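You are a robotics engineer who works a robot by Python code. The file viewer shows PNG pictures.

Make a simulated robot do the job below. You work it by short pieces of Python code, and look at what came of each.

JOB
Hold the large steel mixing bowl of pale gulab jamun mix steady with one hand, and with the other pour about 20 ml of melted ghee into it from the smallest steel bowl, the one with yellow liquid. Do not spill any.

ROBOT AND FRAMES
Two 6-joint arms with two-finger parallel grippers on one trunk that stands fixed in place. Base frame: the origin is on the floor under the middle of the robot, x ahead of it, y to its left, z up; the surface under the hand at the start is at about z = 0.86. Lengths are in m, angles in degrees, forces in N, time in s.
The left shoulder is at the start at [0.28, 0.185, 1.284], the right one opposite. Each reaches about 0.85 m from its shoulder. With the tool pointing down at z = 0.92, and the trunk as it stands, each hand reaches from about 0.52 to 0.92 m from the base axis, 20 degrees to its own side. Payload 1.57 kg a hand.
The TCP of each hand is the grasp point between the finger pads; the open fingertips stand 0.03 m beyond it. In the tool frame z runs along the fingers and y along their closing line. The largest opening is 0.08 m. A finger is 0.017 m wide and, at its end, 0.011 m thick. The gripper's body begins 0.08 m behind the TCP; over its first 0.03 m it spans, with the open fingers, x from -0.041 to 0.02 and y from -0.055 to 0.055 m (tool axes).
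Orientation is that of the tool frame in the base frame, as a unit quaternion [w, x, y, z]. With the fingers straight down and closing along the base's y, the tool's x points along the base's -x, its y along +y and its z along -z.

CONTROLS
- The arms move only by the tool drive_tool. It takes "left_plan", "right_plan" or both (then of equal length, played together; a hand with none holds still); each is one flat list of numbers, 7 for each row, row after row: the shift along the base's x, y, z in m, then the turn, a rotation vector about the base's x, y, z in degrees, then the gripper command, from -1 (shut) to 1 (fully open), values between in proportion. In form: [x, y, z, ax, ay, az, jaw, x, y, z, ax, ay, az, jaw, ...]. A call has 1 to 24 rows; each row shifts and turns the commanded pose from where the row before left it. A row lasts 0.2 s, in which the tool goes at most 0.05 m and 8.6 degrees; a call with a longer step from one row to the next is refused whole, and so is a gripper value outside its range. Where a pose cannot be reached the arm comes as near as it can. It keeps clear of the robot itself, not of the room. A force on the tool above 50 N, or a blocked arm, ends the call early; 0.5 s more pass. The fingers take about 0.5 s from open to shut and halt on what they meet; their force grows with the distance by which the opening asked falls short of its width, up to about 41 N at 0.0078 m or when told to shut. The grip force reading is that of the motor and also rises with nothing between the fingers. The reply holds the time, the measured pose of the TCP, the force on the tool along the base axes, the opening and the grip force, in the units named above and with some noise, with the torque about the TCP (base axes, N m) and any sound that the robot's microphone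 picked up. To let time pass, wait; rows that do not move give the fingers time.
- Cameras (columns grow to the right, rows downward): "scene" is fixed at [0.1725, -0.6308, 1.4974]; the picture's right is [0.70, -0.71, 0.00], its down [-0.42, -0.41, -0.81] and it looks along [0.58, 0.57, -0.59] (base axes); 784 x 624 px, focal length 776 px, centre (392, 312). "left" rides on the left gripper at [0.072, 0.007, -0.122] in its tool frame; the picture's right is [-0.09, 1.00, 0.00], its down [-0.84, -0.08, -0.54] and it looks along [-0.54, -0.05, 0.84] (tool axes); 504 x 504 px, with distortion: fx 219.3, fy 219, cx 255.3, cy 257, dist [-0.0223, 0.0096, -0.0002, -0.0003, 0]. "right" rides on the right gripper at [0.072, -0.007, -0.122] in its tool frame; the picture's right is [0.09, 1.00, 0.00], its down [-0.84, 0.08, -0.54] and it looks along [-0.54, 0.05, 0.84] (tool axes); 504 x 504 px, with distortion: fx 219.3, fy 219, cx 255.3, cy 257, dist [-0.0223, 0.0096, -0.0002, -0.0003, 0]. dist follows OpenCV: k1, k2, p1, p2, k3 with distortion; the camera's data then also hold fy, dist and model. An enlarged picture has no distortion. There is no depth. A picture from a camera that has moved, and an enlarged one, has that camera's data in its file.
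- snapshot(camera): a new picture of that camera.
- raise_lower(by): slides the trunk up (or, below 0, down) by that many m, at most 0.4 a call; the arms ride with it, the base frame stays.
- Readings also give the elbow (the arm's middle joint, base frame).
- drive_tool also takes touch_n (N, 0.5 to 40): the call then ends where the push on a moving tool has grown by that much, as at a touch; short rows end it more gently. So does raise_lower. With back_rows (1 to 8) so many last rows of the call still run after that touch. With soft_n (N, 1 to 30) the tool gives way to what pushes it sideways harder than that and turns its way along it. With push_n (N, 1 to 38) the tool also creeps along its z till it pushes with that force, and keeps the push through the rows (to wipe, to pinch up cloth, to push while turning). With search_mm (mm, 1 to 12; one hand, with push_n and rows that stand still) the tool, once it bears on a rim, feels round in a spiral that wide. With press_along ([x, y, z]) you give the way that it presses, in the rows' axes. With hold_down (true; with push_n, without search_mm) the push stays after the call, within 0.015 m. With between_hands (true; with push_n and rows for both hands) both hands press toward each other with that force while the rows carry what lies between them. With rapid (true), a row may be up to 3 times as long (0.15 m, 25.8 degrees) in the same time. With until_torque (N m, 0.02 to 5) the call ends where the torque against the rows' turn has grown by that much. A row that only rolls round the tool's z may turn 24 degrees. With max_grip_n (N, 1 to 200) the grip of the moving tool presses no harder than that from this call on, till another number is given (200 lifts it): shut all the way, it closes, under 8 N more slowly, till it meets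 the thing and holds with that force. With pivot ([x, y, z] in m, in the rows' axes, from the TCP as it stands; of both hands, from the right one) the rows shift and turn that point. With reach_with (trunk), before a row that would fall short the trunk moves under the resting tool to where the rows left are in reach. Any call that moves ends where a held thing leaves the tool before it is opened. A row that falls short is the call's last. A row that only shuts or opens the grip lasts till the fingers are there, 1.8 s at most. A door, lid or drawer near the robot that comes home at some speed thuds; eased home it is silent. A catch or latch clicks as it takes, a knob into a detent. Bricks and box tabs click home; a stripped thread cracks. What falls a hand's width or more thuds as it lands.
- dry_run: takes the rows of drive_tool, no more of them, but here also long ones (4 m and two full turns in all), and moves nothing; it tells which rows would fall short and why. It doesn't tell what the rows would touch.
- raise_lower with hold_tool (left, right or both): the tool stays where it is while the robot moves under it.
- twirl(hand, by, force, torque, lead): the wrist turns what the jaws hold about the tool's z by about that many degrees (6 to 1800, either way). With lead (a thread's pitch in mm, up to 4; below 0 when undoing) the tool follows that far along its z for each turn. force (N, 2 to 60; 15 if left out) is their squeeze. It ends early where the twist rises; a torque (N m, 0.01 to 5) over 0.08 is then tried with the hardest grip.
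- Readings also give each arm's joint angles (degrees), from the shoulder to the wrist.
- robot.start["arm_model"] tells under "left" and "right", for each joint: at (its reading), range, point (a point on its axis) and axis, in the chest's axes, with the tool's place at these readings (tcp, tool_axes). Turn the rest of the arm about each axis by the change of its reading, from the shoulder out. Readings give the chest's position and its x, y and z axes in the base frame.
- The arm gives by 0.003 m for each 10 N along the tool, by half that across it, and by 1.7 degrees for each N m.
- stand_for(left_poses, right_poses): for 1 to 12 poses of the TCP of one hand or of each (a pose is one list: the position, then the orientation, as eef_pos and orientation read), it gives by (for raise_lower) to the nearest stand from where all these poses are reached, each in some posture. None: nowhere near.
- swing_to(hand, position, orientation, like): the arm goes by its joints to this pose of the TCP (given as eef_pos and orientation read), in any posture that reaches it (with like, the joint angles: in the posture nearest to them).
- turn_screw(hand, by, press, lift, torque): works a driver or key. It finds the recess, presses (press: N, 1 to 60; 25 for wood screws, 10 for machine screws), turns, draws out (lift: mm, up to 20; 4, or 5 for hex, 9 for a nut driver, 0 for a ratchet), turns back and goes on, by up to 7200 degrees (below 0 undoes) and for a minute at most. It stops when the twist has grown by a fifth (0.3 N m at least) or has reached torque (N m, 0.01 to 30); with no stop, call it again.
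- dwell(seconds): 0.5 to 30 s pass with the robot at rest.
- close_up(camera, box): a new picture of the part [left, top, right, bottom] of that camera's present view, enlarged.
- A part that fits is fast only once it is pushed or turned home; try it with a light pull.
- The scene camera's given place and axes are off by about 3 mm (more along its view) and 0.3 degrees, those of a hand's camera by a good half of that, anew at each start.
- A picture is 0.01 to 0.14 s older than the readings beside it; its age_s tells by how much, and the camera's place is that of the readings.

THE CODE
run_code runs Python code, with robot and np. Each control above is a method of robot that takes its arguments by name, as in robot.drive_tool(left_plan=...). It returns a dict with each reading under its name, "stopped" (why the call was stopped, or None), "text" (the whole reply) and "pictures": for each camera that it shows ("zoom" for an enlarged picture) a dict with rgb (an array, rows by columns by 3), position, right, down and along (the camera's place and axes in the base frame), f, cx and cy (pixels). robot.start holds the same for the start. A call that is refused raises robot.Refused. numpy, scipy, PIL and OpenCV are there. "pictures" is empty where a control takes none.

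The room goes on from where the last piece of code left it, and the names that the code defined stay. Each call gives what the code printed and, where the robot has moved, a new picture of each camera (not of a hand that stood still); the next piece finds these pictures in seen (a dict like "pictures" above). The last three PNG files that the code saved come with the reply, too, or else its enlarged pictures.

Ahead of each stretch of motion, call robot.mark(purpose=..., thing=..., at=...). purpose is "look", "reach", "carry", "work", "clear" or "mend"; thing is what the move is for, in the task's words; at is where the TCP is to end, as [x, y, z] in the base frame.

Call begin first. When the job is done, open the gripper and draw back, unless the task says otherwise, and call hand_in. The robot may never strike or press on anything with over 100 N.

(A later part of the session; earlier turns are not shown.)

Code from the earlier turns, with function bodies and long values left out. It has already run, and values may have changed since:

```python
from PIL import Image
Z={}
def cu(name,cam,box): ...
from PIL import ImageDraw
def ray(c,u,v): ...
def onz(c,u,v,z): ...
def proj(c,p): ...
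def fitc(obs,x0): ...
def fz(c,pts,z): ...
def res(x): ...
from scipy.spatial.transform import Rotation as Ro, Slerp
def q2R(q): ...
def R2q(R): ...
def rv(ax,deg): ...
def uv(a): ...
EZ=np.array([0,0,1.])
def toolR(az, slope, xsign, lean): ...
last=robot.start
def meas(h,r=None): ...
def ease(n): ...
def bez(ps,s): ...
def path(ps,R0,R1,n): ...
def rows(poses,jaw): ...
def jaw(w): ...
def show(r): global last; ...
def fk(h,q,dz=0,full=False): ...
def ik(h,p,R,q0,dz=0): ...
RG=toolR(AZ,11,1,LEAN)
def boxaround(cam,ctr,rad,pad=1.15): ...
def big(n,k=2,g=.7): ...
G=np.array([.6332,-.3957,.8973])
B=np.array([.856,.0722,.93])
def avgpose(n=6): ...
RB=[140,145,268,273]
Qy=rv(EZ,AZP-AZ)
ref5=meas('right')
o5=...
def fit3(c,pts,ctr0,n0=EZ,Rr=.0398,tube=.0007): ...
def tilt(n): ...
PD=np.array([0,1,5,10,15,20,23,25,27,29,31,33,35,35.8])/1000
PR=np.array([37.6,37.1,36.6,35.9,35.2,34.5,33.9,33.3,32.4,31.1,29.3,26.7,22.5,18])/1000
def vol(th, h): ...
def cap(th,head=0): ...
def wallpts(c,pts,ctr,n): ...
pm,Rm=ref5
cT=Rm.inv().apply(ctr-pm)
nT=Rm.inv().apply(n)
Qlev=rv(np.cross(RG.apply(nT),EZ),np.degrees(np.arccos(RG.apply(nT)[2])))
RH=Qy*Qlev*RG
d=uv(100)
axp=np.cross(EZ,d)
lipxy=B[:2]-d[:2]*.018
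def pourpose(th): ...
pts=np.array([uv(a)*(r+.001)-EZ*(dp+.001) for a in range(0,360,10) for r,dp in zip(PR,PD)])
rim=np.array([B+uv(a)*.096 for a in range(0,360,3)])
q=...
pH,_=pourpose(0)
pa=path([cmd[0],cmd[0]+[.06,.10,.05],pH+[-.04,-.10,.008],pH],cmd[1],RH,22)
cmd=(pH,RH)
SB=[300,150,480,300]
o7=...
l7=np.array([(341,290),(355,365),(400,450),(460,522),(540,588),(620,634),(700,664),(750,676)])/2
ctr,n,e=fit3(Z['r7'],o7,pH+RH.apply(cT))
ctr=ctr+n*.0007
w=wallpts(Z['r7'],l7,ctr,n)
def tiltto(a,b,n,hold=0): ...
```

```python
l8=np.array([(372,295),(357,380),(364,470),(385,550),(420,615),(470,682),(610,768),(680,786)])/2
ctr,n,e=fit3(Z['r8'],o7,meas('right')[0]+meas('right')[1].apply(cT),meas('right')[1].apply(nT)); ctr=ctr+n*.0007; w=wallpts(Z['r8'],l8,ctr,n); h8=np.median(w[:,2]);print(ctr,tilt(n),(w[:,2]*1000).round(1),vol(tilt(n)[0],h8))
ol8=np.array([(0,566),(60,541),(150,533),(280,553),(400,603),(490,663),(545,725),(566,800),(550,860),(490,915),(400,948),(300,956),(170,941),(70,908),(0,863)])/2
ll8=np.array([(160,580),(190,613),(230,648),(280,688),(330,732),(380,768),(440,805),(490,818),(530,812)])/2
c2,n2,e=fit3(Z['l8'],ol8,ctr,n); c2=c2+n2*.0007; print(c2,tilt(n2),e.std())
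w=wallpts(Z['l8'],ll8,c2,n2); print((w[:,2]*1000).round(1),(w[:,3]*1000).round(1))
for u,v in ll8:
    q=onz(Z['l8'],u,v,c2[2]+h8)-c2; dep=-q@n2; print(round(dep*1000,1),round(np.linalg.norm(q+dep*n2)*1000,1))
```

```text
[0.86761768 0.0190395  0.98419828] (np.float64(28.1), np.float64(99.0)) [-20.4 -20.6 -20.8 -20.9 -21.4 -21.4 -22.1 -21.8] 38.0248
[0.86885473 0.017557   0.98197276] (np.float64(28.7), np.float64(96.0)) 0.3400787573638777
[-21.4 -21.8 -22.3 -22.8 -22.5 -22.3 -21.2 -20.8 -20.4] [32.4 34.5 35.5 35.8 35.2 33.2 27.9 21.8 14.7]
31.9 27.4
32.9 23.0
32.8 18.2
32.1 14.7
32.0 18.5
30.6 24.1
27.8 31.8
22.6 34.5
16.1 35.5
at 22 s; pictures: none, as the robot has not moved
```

```python
tiltto(28,41,16,2)
cu('s9','scene',SB); cu('r9','right',RB); big('r9'); cu('l9','left',[0,130,200,330]); big('l9');
```

```text
time: 25.9
left_eef_pos: [0.8618, 0.1702, 0.9401]
left_orientation: [0.065, 0.034, 0.987, -0.144]
left_ft_force: [0.3, -0.9, 0.0]
left_mean force: [0.11, -0.44, 0.31]
left_moment: [-0.15, -0.07, -0.05]
left_gripper_width: 0.0069
left_gripper_force: 27.3
left_joint angles: [5.2, 52.5, 0.0, 65.1, 20.4, 58.6, -19.4]
left_elbow: [0.5597, 0.2088, 1.255]
right_eef_pos: [0.8278, 0.0168, 1.0046]
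right_orientation: [-0.022, 0.837, -0.525, 0.152]
right_ft_force: [-0.1, -0.2, 0.2]
right_mean force: [0.22, 0.04, -0.66]
right_moment: [-0.01, 0.03, -0.02]
right_gripper_width: 0.0042
right_gripper_force: 40.8
right_joint angles: [-25.3, 43.8, 0.0, 68.5, -15.9, 57.0, -83.1]
right_elbow: [0.5104, -0.0772, 1.2974]
right joints allow a turn about the tool's z of: [250.0, -90.0]
trunk travel left (down, up): [-0.679, 0.311]
chest position: [0.2799, 0.0005, 1.0836]
chest axes: [[1.0, 0.0, -0.0001], [0.0, 1.0, 0.0], [0.0001, 0.0, 1.0]]
s9 (624, 784, 3) {'position': array([ 0.1725, -0.6308,  1.4974]), 'right': array([ 0.7031, -0.7111,  0.    ]), 'down': array([-0.417 , -0.4123, -0.81  ]), 'along': array([ 0.576 ,  0.5695, -0.5864]), 'f': 3228.7, 'cx': 400.3, 'cy': 673.9, 'age_s': 0.092}
r9 (504, 504, 3) {'position': array([ 0.8282, -0.0293,  1.1397]), 'right': array([-0.8307, -0.5288, -0.1744]), 'down': array([-0.556 ,  0.7717,  0.3087]), 'along': array([-0.0286,  0.3533, -0.935 ]), 'f': 855.0, 'cx': 453.7, 'cy': 441.1, 'age_s': 0.043}
l9 (504, 504, 3) {'position': array([0.7771, 0.216 , 1.0443]), 'right': array([ 0.177 ,  0.9476, -0.2658]), 'down': array([0.7578, 0.0411, 0.6512]), 'along': array([ 0.6281, -0.3167, -0.7108]), 'f': 544.9, 'cx': 641.5, 'cy': 319.8, 'age_s': 0.055}
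at 29 s; pictures: scene, right, s9.png, r9.png, l9.png
```

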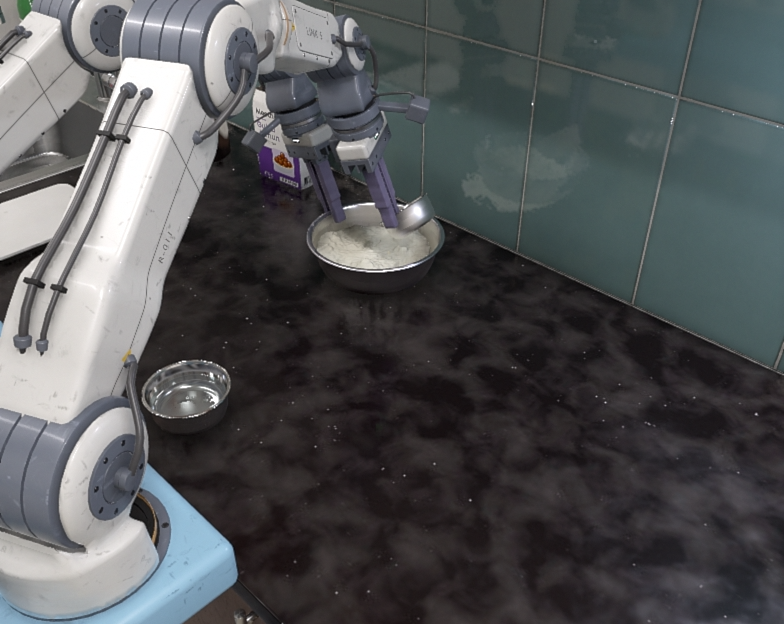

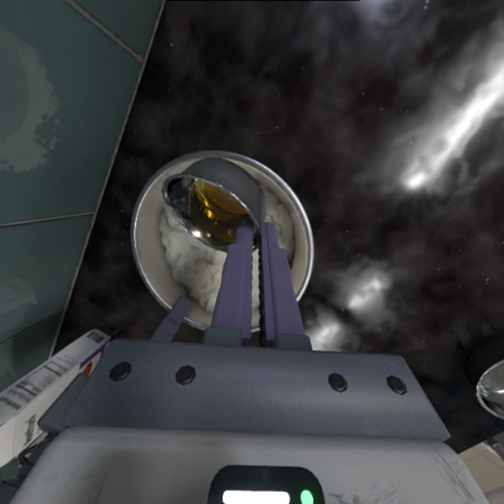

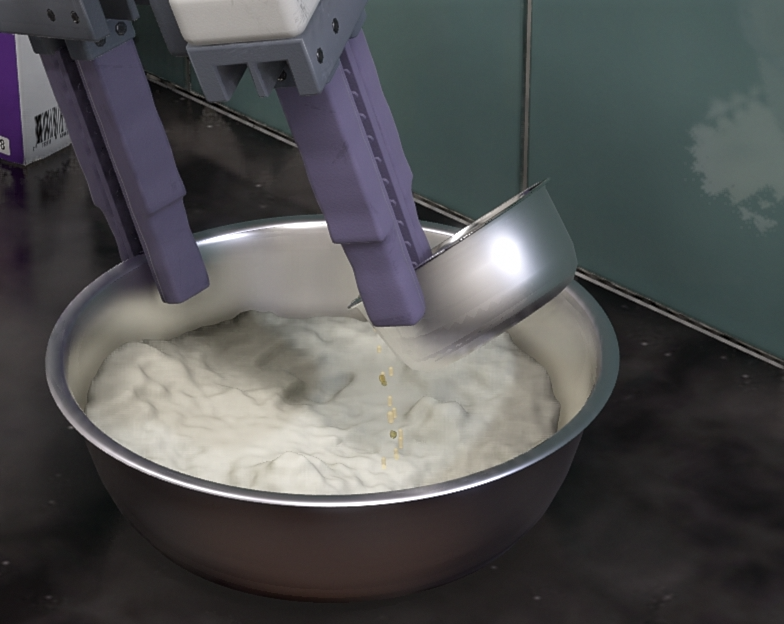

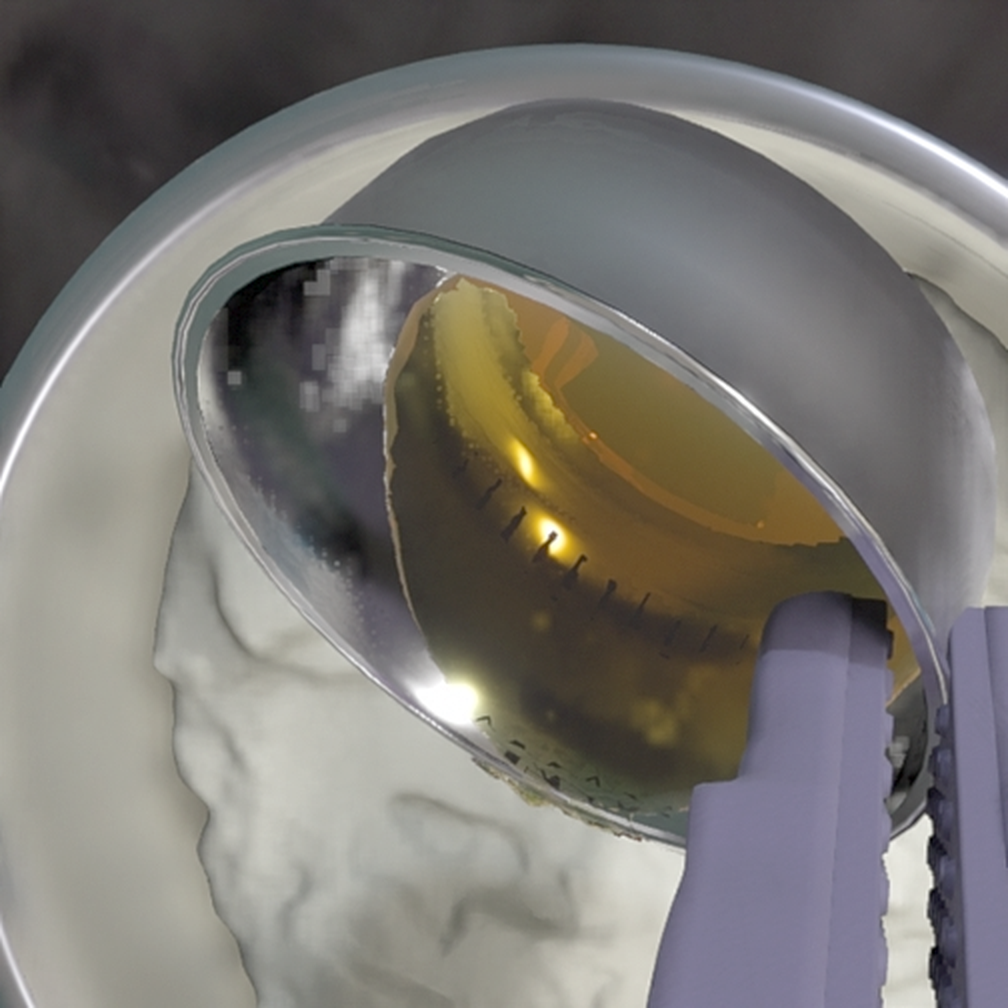

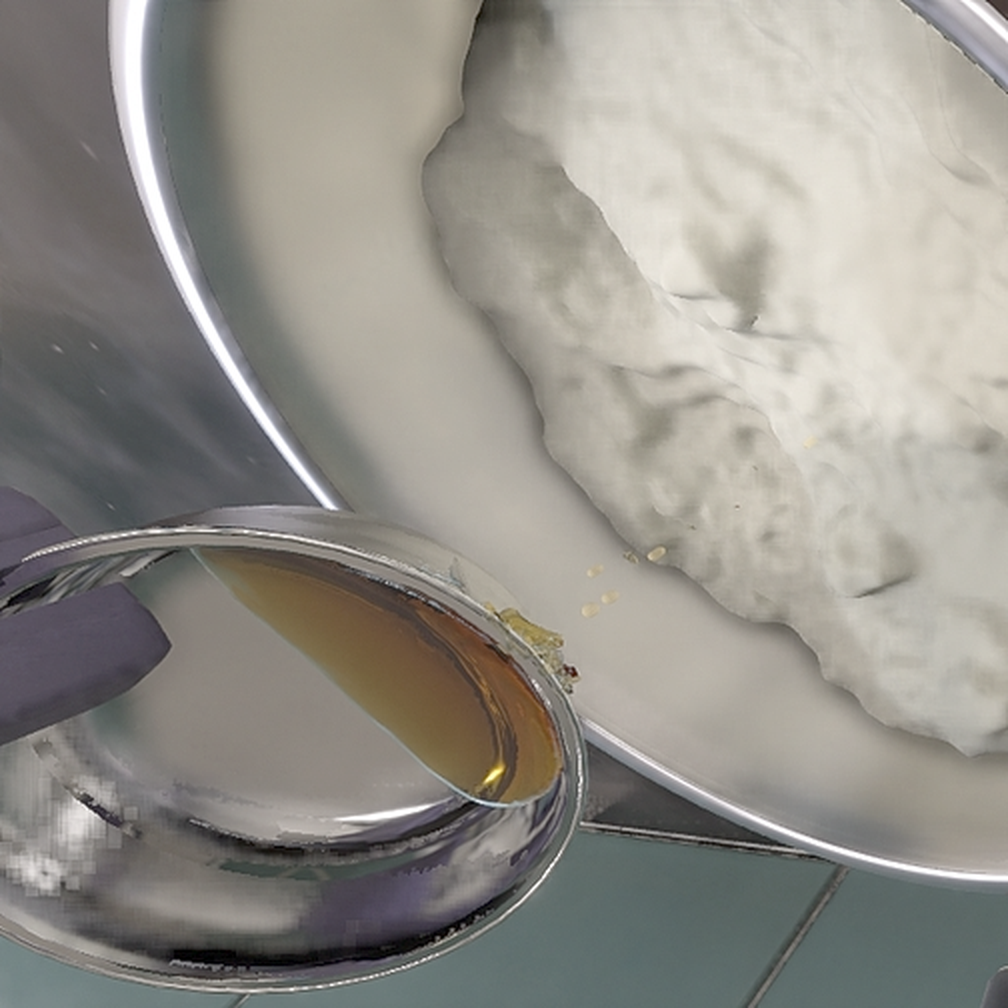

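```python
def level(nr,l,nl=None,ol=None,ll=None):
    p,R=meas('right'); ctr,n,e=fit3(Z[nr],o7,p+R.apply(cT),R.apply(nT)); ctr=ctr+n*.0007; w=wallpts(Z[nr],np.array(l)/2,ctr,n); h=np.median(w[:,2]); th=tilt(n)[0]
    print(ctr.round(4),tilt(n),(w[:,2]*1000).round(1),'vol',vol(th,h),'head',h+.0376*np.sin(np.radians(th)))
    if nl:
        c2,n2,e=fit3(Z[nl],np.array(ol)/2,ctr,n); c2=c2+n2*.0007; print(c2.round(4),tilt(n2),e.std())
        w=wallpts(Z[nl],np.array(ll)/2,c2,n2); print((w[:,2]*1000).round(1),(w[:,3]*1000).round(1))
        o=[]
        for u,v in np.array(ll)/2:
            q=onz(Z[nl],u,v,c2[2]+h)-c2; dep=-q@n2; o.append((round(dep*1000,1),round(np.linalg.norm(q+dep*n2)*1000,1)))
        print(np.array(o).T)
level('r9',[(420,301),(393,355),(384,420),(387,500),(400,580),(420,640),(440,675)],'l9',
 [(22,556),(110,535),(220,525),(330,538),(430,572),(500,615),(570,698),(589,770),(578,840),(530,905),(450,957),(350,988),(240,996),(110,979),(0,937)],
 [(200,565),(240,602),(290,648),(340,691),(390,735),(440,778),(480,803),(520,805),(550,790)])
```

```text
[0.8658 0.0256 0.9853] (np.float64(41.0), np.float64(99.0)) [-23.2 -23.5 -24.1 -24.5 -24.7 -24.7 -24.9] vol 25.414 head 0.00012925684249968233
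[0.8686 0.0225 0.983 ] (np.float64(41.8), np.float64(100.0)) 0.14956829020729448
[-24.5 -25.3 -25.2 -25.2 -25.2 -24.7 -23.8 -24.4 -25. ] [33.4 35.9 35.9 35.8 35.9 34.1 29.5 23.7 16.4]
[[33.5 33.8 34.3 34.1 34.1 33.8 31.5 24.  15.4]
 [25.9 18.3  8.4  2.3 12.9 24.2 31.4 33.8 34.9]]
at 29 s; pictures: none, as the robot has not moved
```

```python
tiltto(41,45.5,5,2)
cu('s10','scene',SB); cu('r10','right',RB); big('r10'); cu('l10','left',[0,130,200,330]); big('l10');
```

```text
time: 33.6
left_eef_pos: [0.8618, 0.1702, 0.9401]
left_orientation: [0.065, 0.034, 0.987, -0.144]
left_ft_force: [-0.6, 0.0, 0.4]
left_mean force: [-0.57, -0.46, 0.57]
left_moment: [-0.15, 0.0, -0.08]
left_gripper_width: 0.0069
left_gripper_force: 27.6
left_joint angles: [5.2, 52.5, 0.0, 65.1, 20.5, 58.7, -19.4]
left_elbow: [0.5597, 0.2088, 1.255]
right_eef_pos: [0.8279, 0.0209, 1.0055]
right_orientation: [0.004, 0.836, -0.518, 0.179]
right_ft_force: [0.6, -0.2, 0.5]
right_mean force: [-0.29, -0.27, -0.54]
right_moment: [-0.01, 0.07, 0.02]
right_gripper_width: 0.0042
right_gripper_force: 40.9
right_joint angles: [-27.4, 45.0, 0.0, 66.8, -20.9, 59.5, -79.8]
right_elbow: [0.5067, -0.0653, 1.2914]
right joints allow a turn about the tool's z of: [250.0, -90.0]
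trunk travel left (down, up): [-0.679, 0.311]
chest position: [0.2799, 0.0005, 1.0836]
chest axes: [[1.0, 0.0, -0.0001], [0.0, 1.0, 0.0], [0.0001, 0.0, 1.0]]
s10 (624, 784, 3) {'position': array([ 0.1725, -0.6308,  1.4974]), 'right': array([ 0.7031, -0.7111,  0.    ]), 'down': array([-0.417 , -0.4123, -0.81  ]), 'along': array([ 0.576 ,  0.5695, -0.5864]), 'f': 3228.7, 'cx': 400.3, 'cy': 673.9, 'age_s': 0.09}
r10 (504, 504, 3) {'position': array([ 0.8256, -0.0153,  1.1438]), 'right': array([-0.8276, -0.5413, -0.1492]), 'down': array([-0.5613,  0.7925,  0.2386]), 'along': array([-0.011 ,  0.2812, -0.9596]), 'f': 855.0, 'cx': 453.7, 'cy': 441.1, 'age_s': 0.038}
l10 (504, 504, 3) {'position': array([0.7771, 0.216 , 1.0444]), 'right': array([ 0.1768,  0.9477, -0.2658]), 'down': array([0.7579, 0.0413, 0.6511]), 'along': array([ 0.628 , -0.3165, -0.7109]), 'f': 544.9, 'cx': 641.5, 'cy': 319.8, 'age_s': 0.037}
at 37 s; pictures: scene, right, s10.png, r10.png, l10.png
```

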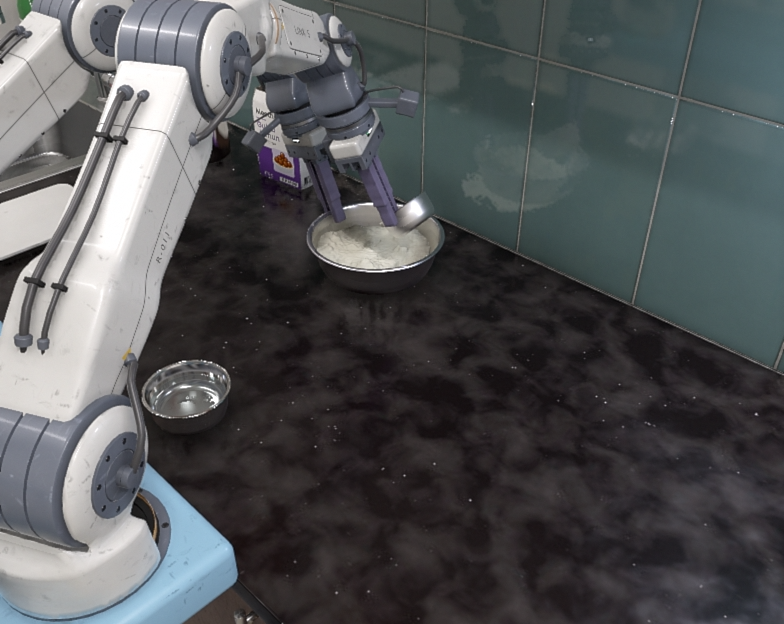

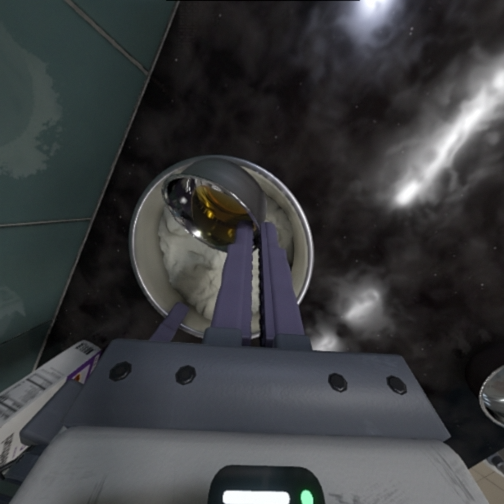

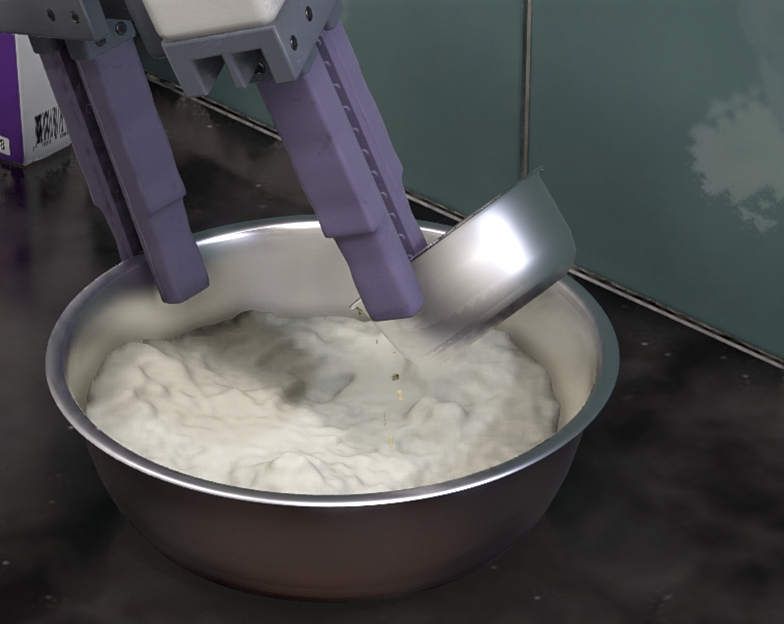

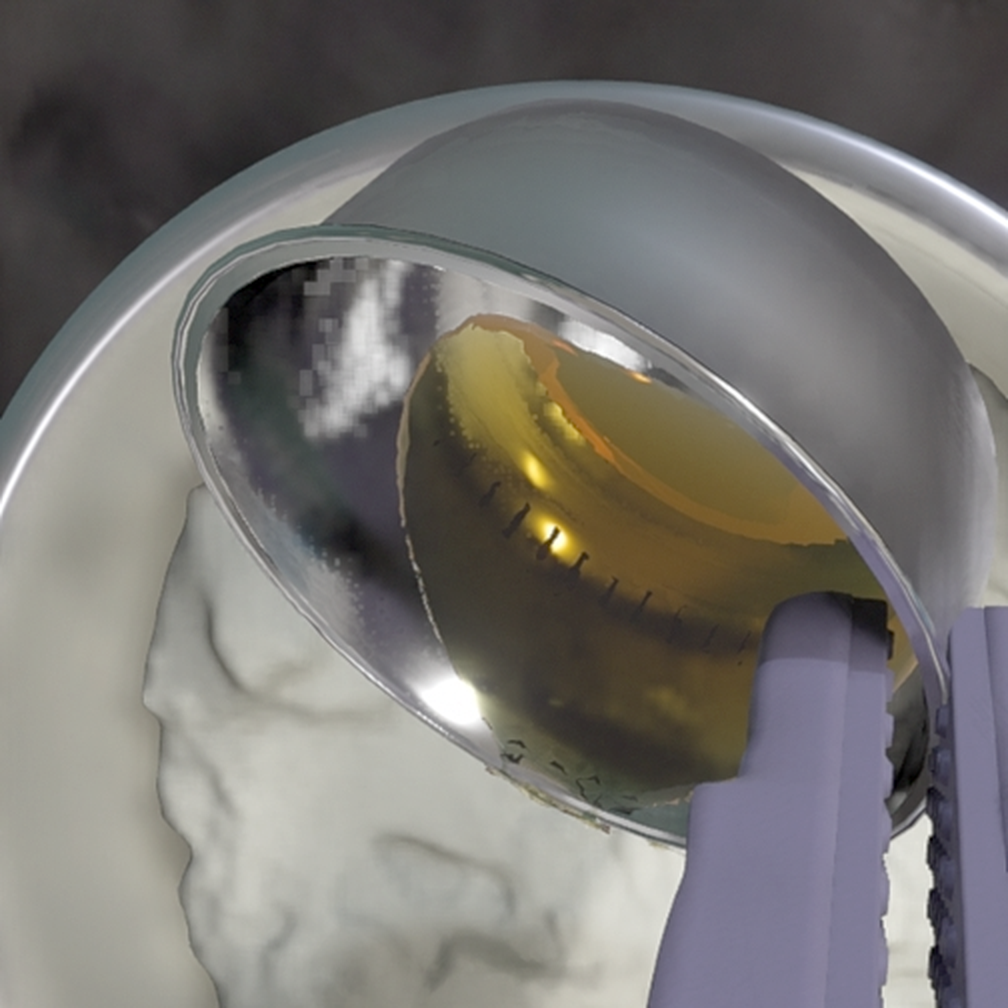

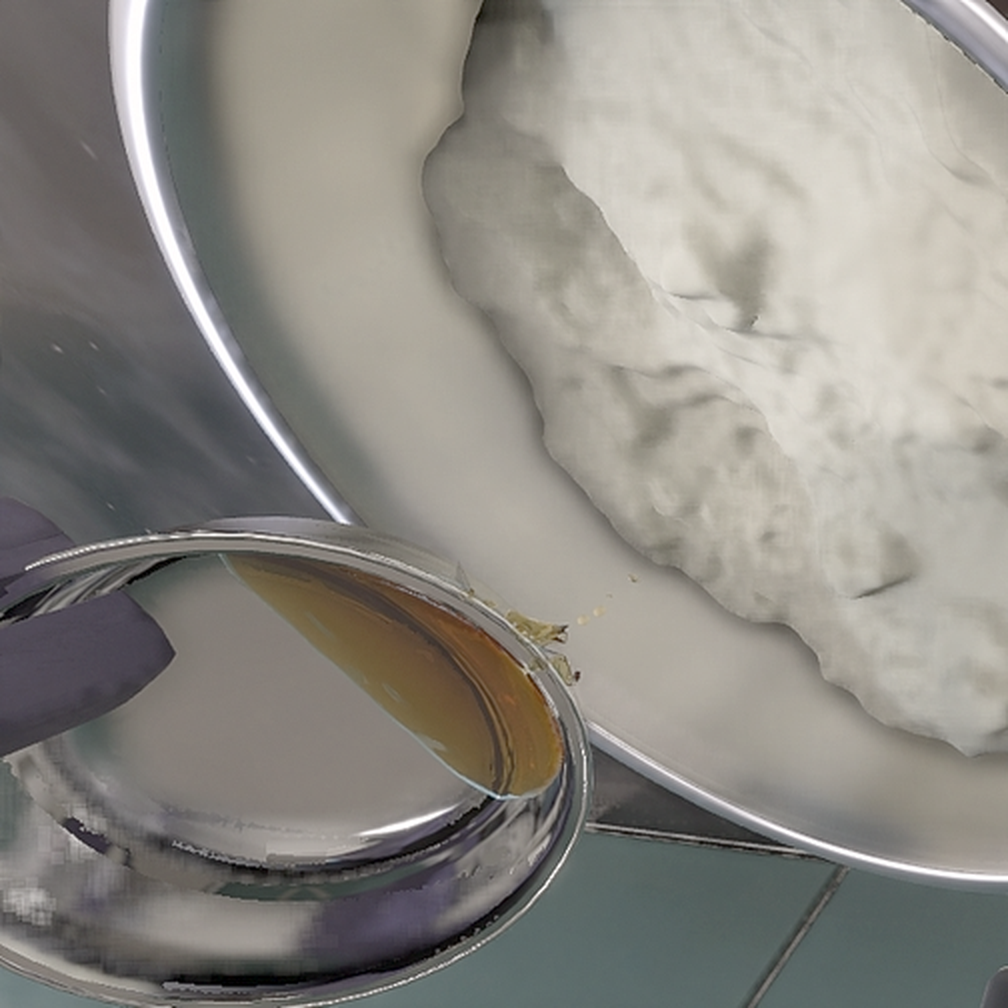

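```python
level('r10',[(425,360),(403,410),(396,470),(404,540),(422,605),(445,660)])
tiltto(45.5,0,14)
cu('s11','scene',SB); cu('l11','left',[0,130,200,330]); big('l11'); cu('r11','right',RB); big('r11');
```

```text
[0.8661 0.0277 0.9864] (np.float64(45.4), np.float64(99.0)) [-26.  -25.6 -25.7 -26.3 -26.9 -27.3] vol 20.608 head 0.0005860853662176917
time: 43.2
left_eef_pos: [0.8618, 0.1703, 0.9401]
left_orientation: [0.065, 0.034, 0.987, -0.144]
left_ft_force: [-0.7, -0.1, -0.2]
left_moment: [-0.12, -0.08, -0.04]
left_gripper_width: 0.0069
left_gripper_force: 27.1
left_joint angles: [5.2, 52.5, 0.0, 65.1, 20.4, 58.7, -19.4]
left_elbow: [0.5597, 0.2088, 1.255]
right_eef_pos: [0.8321, -0.0059, 0.9981]
right_orientation: [-0.281, 0.785, -0.545, -0.089]
right_ft_force: [0.1, -0.1, -0.7]
right_moment: [-0.05, 0.01, -0.01]
right_gripper_width: 0.0041
right_gripper_force: 40.9
right_joint angles: [-6.4, 42.4, 0.0, 78.2, 40.9, 52.0, -127.8]
right_elbow: [0.5252, -0.1566, 1.3033]
right joints allow a turn about the tool's z of: [300.0, -40.0]
trunk travel left (down, up): [-0.679, 0.311]
chest position: [0.2799, 0.0005, 1.0836]
chest axes: [[1.0, 0.0, -0.0001], [0.0, 1.0, 0.0], [0.0001, 0.0, 1.0]]
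s11 (624, 784, 3) {'position': array([ 0.1725, -0.6308,  1.4974]), 'right': array([ 0.7031, -0.7111,  0.    ]), 'down': array([-0.417 , -0.4123, -0.81  ]), 'along': array([ 0.576 ,  0.5695, -0.5864]), 'f': 3228.7, 'cx': 400.3, 'cy': 673.9, 'age_s': 0.062}
l11 (504, 504, 3) {'position': array([0.7771, 0.216 , 1.0444]), 'right': array([ 0.1768,  0.9477, -0.2658]), 'down': array([0.758 , 0.0412, 0.651 ]), 'along': array([ 0.6279, -0.3165, -0.711 ]), 'f': 544.9, 'cx': 641.5, 'cy': 319.8, 'age_s': 0.038}
r11 (504, 504, 3) {'position': array([ 0.8448, -0.128 ,  1.07  ]), 'right': array([-0.8666, -0.3197, -0.3831]), 'down': array([-0.4855,  0.3626,  0.7955]), 'along': array([-0.1154,  0.8754, -0.4695]), 'f': 855.0, 'cx': 453.7, 'cy': 441.1, 'age_s': 0.05}
at 46 s; pictures: scene, right, s11.png, l11.png, r11.png
```

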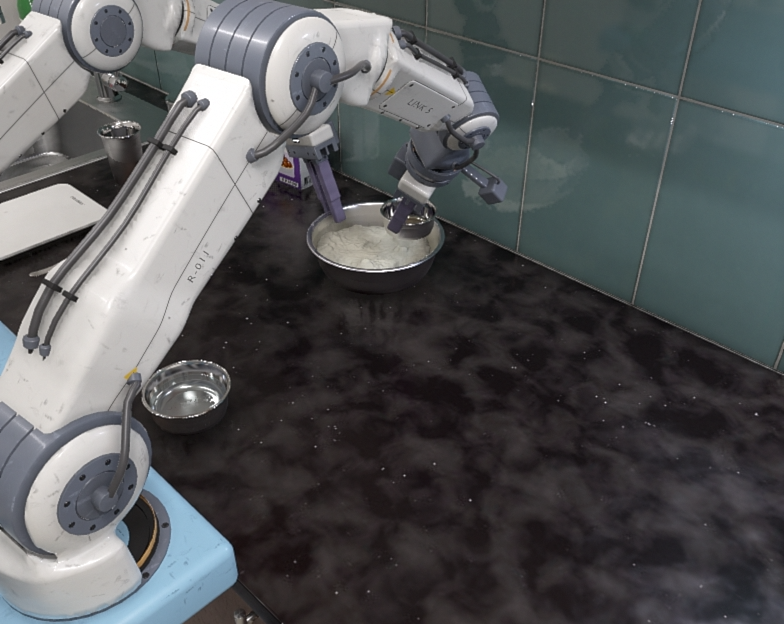

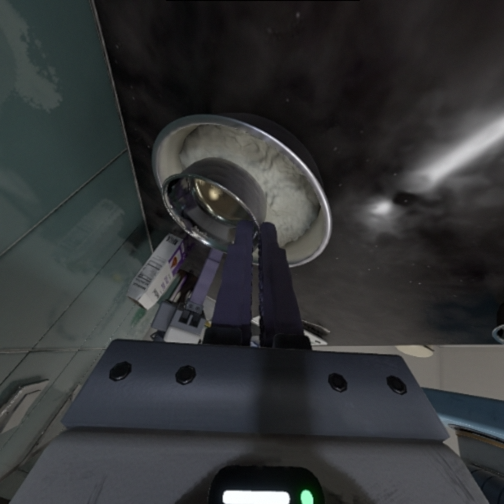

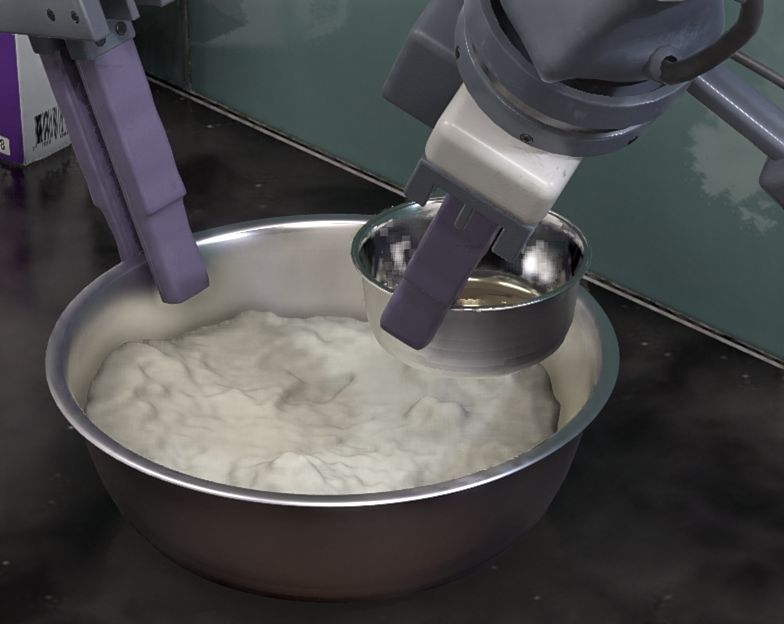

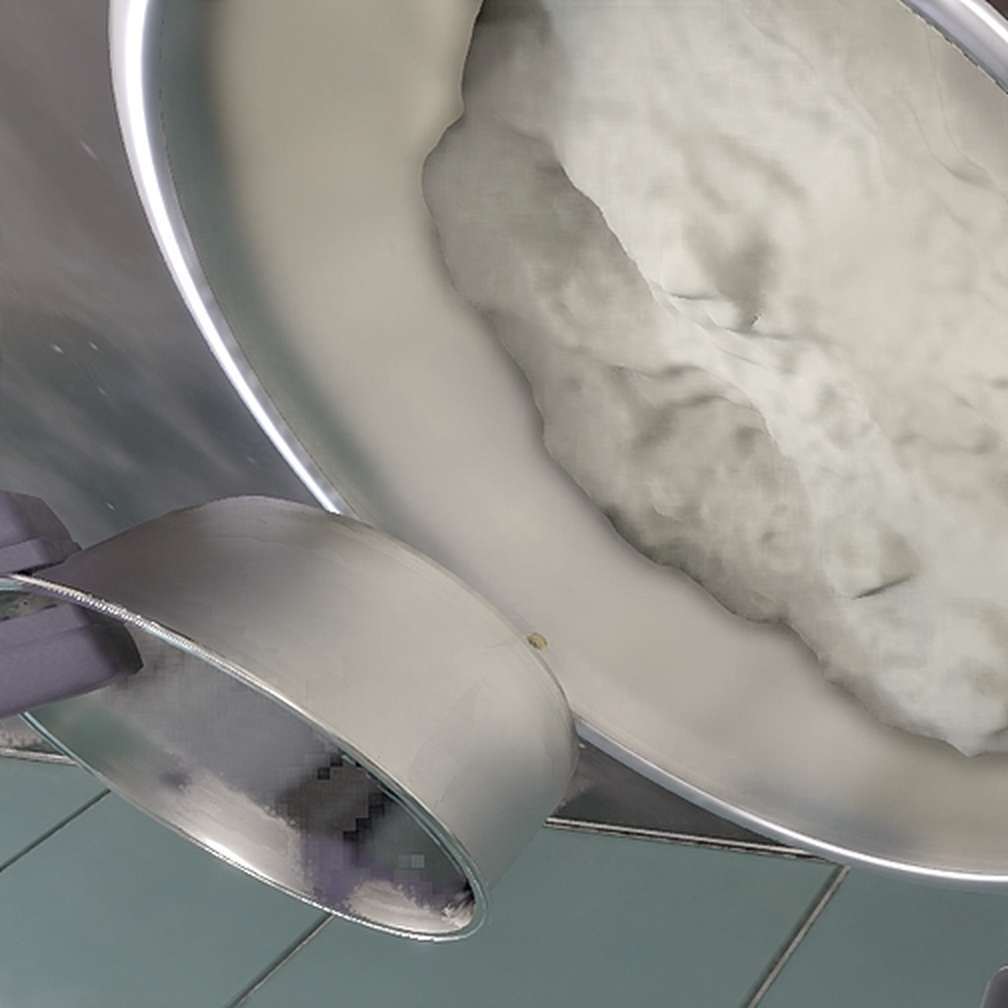

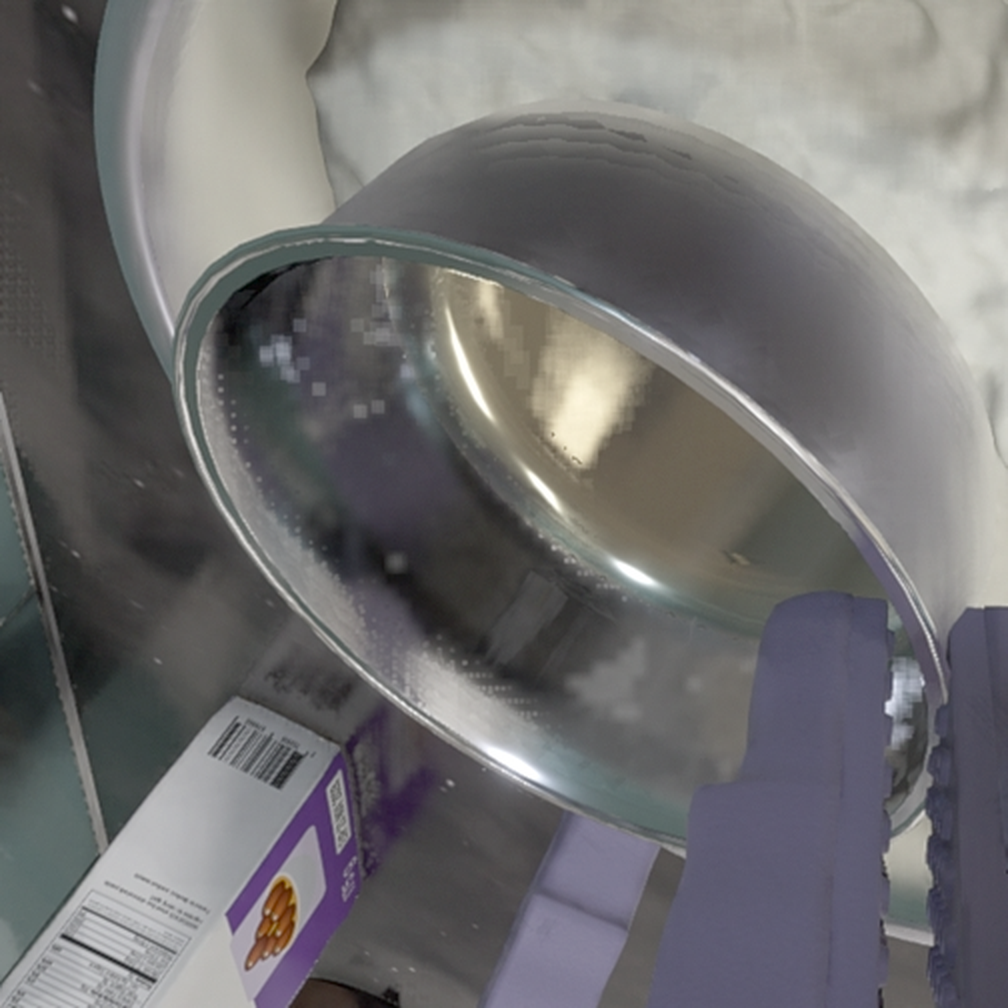

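```python
import cv2
def unwrap(nm):
    c=Z[nm]; ctr,n,e=fit3(c,o7,pH+RH.apply(cT)); ctr=ctr+n*.0007; print(tilt(n))
    Q=rv(np.cross(EZ,n),np.degrees(np.arccos(n[2])))
    az=np.radians(np.linspace(-20,130,1000)); dp=np.arange(.012,.034,.00005); A_,D_=np.meshgrid(az,dp); r=np.interp(D_,PD,PR)
    u=proj(c,ctr+Q.apply(np.c_[(r*np.cos(A_)).ravel(),(r*np.sin(A_)).ravel(),-D_.ravel()])).reshape(*A_.shape,2).astype(np.float32)-.5
    im=cv2.remap(c['rgb'],u[...,0],u[...,1],cv2.INTER_CUBIC); im=Image.fromarray((255*np.clip(im/150.,0,1)**.6).astype(np.uint8)); dr=ImageDraw.Draw(im)
    for k in range(14,34,2):
        for x in range(0,1000,160): dr.line([(x,(k-12)*20),(x+10,(k-12)*20)],fill=(255,0,0))
        dr.text((14,(k-12)*20-5),str(k),fill=(255,0,0))
    return np.array(im)
zs=[robot.close_up(camera='right',box=RB)['pictures']['zoom'] for _ in range(3)]
Z['r12']=dict(zs[0]); Z['r12']['rgb']=np.mean([z['rgb'] for z in zs],0).astype(np.uint8)
cu('s12','scene',[345,180,475,284])
Image.fromarray(np.vstack([unwrap('r7'),unwrap('r12')])).save('a.png')
for h in (20.5,21,21.5,25,26,26.5,27,27.5,28): print(h,round(np.trapezoid(np.pi*np.interp(np.linspace(h,35.8,200),PD*1000,PR*1000)**2,np.linspace(h,35.8,200))/1000,1))
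```

```text
s12 (624, 784, 3) {'position': array([ 0.1725, -0.6308,  1.4974]), 'right': array([ 0.7031, -0.7111,  0.    ]), 'down': array([-0.417 , -0.4123, -0.81  ]), 'along': array([ 0.576 ,  0.5695, -0.5864]), 'f': 4656.7, 'cx': 284.0, 'cy': 792.0, 'age_s': 0.092}
(np.float64(0.6), np.float64(5.0))
(np.float64(0.5), np.float64(-31.0))
20.5 44.9
21 43.0
21.5 41.2
25 28.6
26 25.2
26.5 23.5
27 21.8
27.5 20.2
28 18.6
at 46 s; pictures: s12.png, a.png
```

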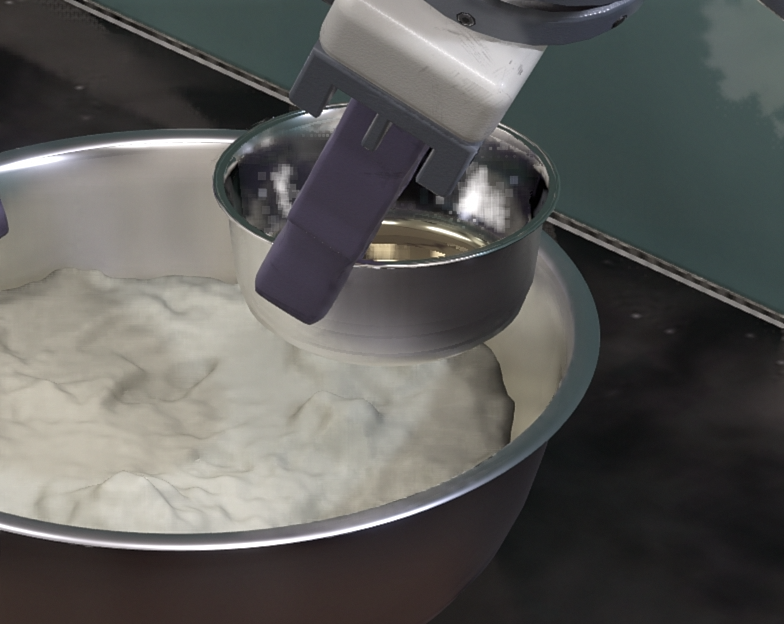

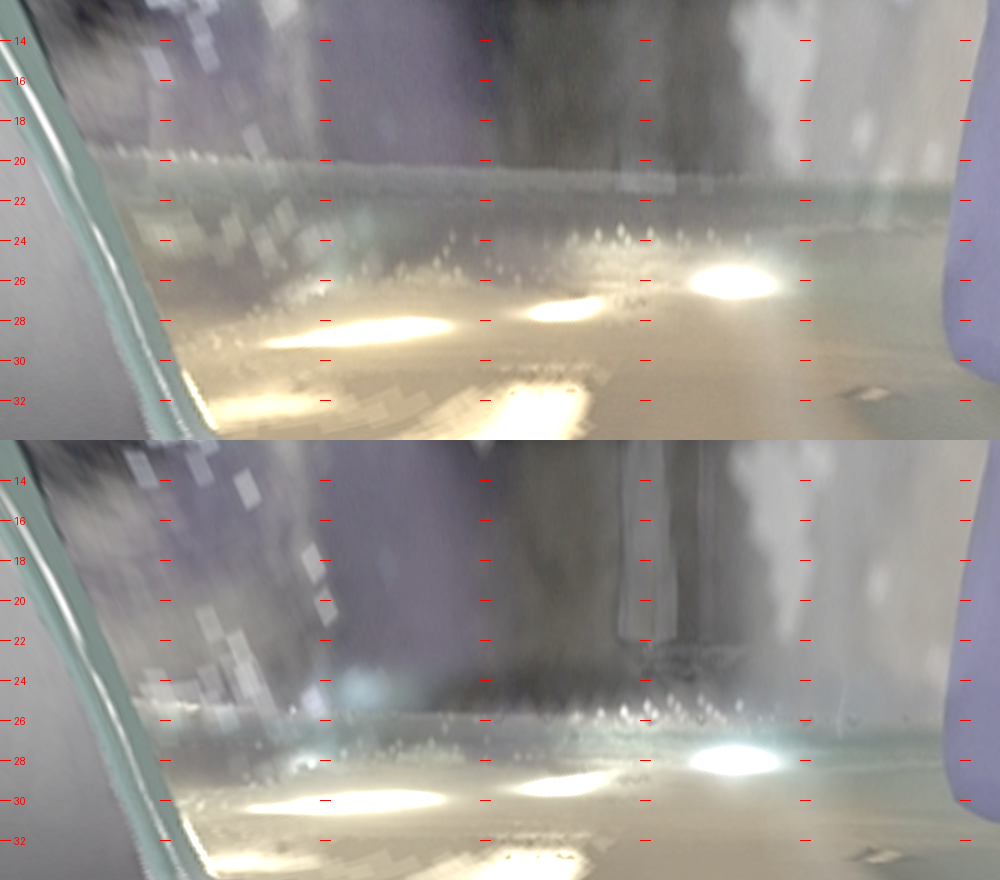

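```python
RD=Qlev*RG; pD=np.array([G[0],G[1],.8972])-RD.apply(cT); print(pD,ik('right',pD,RD,[51,35,0,114,41,50,-162],-.2))
pa=path([pH,pH+[-.04,-.14,.012],pD+[.02,.05,.14],pD+EZ*.04,pD+EZ*.006],RH,RD,24)
w=np.array([p+R.apply(cT) for p,R in pa]); print(np.c_[np.linalg.norm(w[:,:2]-B[:2],axis=1),w[:,2]-.037].round(3).T)
t=robot.dry_run(right_plan=rows(pa+[(pD-EZ*.003,RD)],-1)[:24*7])['text']; print(t, np.linalg.norm(np.array(rows(pa,-1)).reshape(-1,7)[:,:3],axis=1).max())
if 'every row' in t:
    robot.mark(purpose='carry',thing='smallest steel bowl of ghee, back to its place',at=pD.tolist())
    show(robot.drive_tool(right_plan=rows(pa,-1)))
    show(robot.drive_tool(right_plan=[0,0,-.002,0,0,0,-1]*2+[0,0,-.001,0,0,0,-1]*3,touch_n=3))
    cu('r13','right',RB); big('r13')
```

```text
[ 0.59254043 -0.39614737  0.91128909] (array([  53.51088725,   32.54143815,    0.        ,  120.72509941,
         52.45940574,   44.62540506, -178.19748633]), np.float64(6.780407488499445e-14))
[[0.058 0.06  0.067 0.08  0.097 0.121 0.149 0.183 0.222 0.262 0.304 0.345
  0.383 0.417 0.446 0.468 0.486 0.498 0.507 0.512 0.515 0.517 0.518 0.518
  0.518]
 [0.948 0.948 0.949 0.95  0.952 0.954 0.957 0.959 0.962 0.963 0.962 0.959
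  0.954 0.946 0.936 0.925 0.914 0.902 0.892 0.884 0.877 0.872 0.869 0.867
  0.866]]
right hand would fall short: row 20 (row 20: joint 6 at its end (1 is at the shoulder); short by 0.01 m and 1.0 degrees; another posture of the arm reaches the last pose; with reach_with the robot looks for a place from which the rows are in reach) 0.042108631016918474
at 46 s; pictures: scene
```

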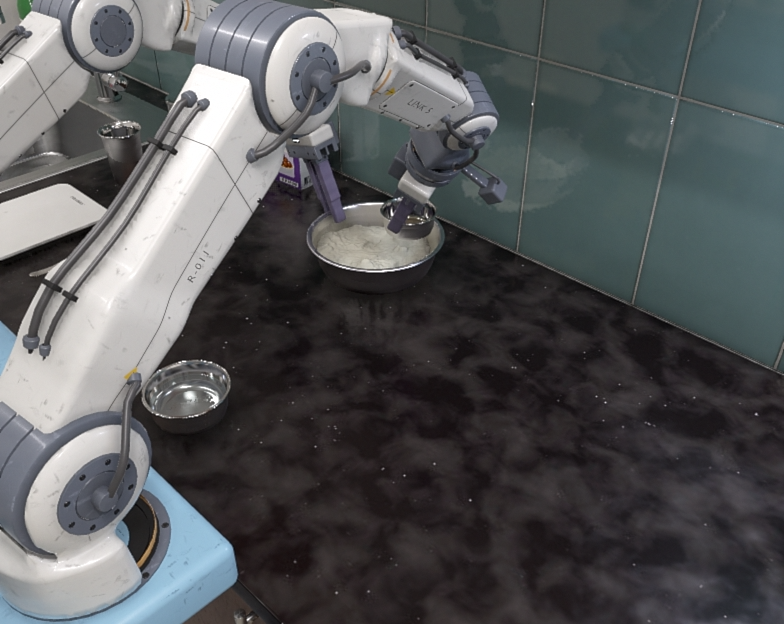

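```python
for fr in (.5,.75,1):
  for yaw in (-10,0,10):
    s=''
    for sh in ((0,0),(.015,0),(.012,.012),(.025,0)):
        R=rv(EZ,yaw)*Ro.from_rotvec(Qlev.as_rotvec()*fr)*RG; p=np.array([G[0]+sh[0],G[1]+sh[1],.8972])-R.apply(cT)
        s+=f" {ik('right',p,R,[51,35,0,114,41,50,-162],-.2)[0][6]:.1f}"
    print(fr,yaw,s)
```

```text
0.5 -10  -167.9 -165.8 -167.2 -164.3
0.5 0  -168.7 -166.8 -167.8 -165.4
0.5 10  -170.6 -168.7 -169.5 -167.5
0.75 -10  -173.2 -171.0 -172.6 -169.5
0.75 0  -173.3 -171.3 -172.5 -169.9
0.75 10  -174.6 -172.7 -173.6 -171.5
1 -10  -178.9 -176.7 -178.5 -175.2
1 0  -178.2 -176.1 -177.5 -174.8
1 10  -178.8 -176.9 -178.0 -175.6
at 46 s; pictures: none, as the robot has not moved
```

```python
RD=Ro.from_rotvec(Qlev.as_rotvec()*.48)*RG; pD=np.array([G[0]+.006,G[1],.8972])-RD.apply(cT); pD[2]=.9112
pa=path([pH,pH+[-.04,-.14,.012],pD+[.02,.05,.14],pD+EZ*.045,pD+EZ*.010],RH,RD,24)
t=robot.dry_run(right_plan=rows(pa[::2]+[(pD-EZ*.002,RD)],-1))['text']; print(t,pD)
if 'every row' in t:
    robot.mark(purpose='carry',thing='smallest steel bowl of ghee, back to its place',at=pD.tolist())
    show(robot.drive_tool(right_plan=rows(pa,-1)))
    show(robot.drive_tool(right_plan=[0,0,-.003,0,0,0,-1]+[0,0,-.002,0,0,0,-1]*2+[0,0,-.001,0,0,0,-1]*3,touch_n=5))
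    cu('r13','right',RB); big('r13')
```

```text
every row is in reach [ 0.59971655 -0.39671601  0.9112    ]
time: 51.2
left_eef_pos: [0.8618, 0.1703, 0.9401]
left_orientation: [0.064, 0.034, 0.987, -0.144]
left_ft_force: [0.7, -0.4, -0.4]
left_moment: [-0.13, -0.05, -0.03]
left_gripper_width: 0.007
left_gripper_force: 28.6
left_joint angles: [5.2, 52.5, 0.0, 65.1, 20.4, 58.7, -19.3]
left_elbow: [0.5597, 0.2088, 1.255]
right_eef_pos: [0.5998, -0.396, 0.9216]
right_orientation: [0.277, -0.612, 0.739, 0.048]
right_ft_force: [-0.4, 0.7, 0.3]
right_moment: [0.01, 0.04, 0.0]
right_gripper_width: 0.0041
right_gripper_force: 40.8
right_joint angles: [51.7, 32.5, 0.0, 116.4, 45.2, 48.2, -166.8]
right_elbow: [0.405, -0.3485, 1.3432]
right joints allow a turn about the tool's z of: [340.0, 0.0]
trunk travel left (down, up): [-0.679, 0.311]
chest position: [0.2799, 0.0005, 1.0836]
chest axes: [[1.0, 0.0, -0.0001], [0.0, 1.0, 0.0], [0.0001, 0.0, 1.0]]
time: 53.2
left_eef_pos: [0.8618, 0.1703, 0.9401]
left_orientation: [0.064, 0.035, 0.987, -0.145]
left_ft_force: [-0.2, -0.6, 1.3]
left_moment: [-0.03, -0.01, 0.01]
left_gripper_width: 0.007
left_gripper_force: 28.5
left_joint angles: [5.2, 52.5, 0.0, 65.1, 20.5, 58.7, -19.4]
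left_elbow: [0.5597, 0.2088, 1.255]
right_eef_pos: [0.6004, -0.3971, 0.9134]
right_orientation: [0.277, -0.612, 0.739, 0.048]
right_ft_force: [0.4, -0.9, -0.7]
right_moment: [0.01, -0.03, 0.01]
right_gripper_width: 0.0041
right_gripper_force: 40.8
right_joint angles: [51.7, 33.6, 0.0, 116.4, 46.0, 47.4, -167.9]
right_elbow: [0.4104, -0.3529, 1.3407]
right joints allow a turn about the tool's z of: [340.0, 0.0]
trunk travel left (down, up): [-0.679, 0.311]
chest position: [0.2799, 0.0005, 1.0835]
chest axes: [[1.0, 0.0, -0.0001], [0.0, 1.0, 0.0], [0.0001, 0.0, 1.0]]
stopped in row 6 (right hand): the force on the tool changed by as much as was asked; the commanded pose now lies on the row's line, as far along as the tool got
r13 (504, 504, 3) {'position': array([ 0.5552, -0.5114,  0.9855]), 'right': array([-0.9358,  0.1671, -0.3103]), 'down': array([-0.179 ,  0.5333,  0.8267]), 'along': array([ 0.3036,  0.8293, -0.4692]), 'f': 855.0, 'cx': 453.7, 'cy': 441.1, 'age_s': 0.045}
at 53 s; pictures: scene, right, r13.png
```

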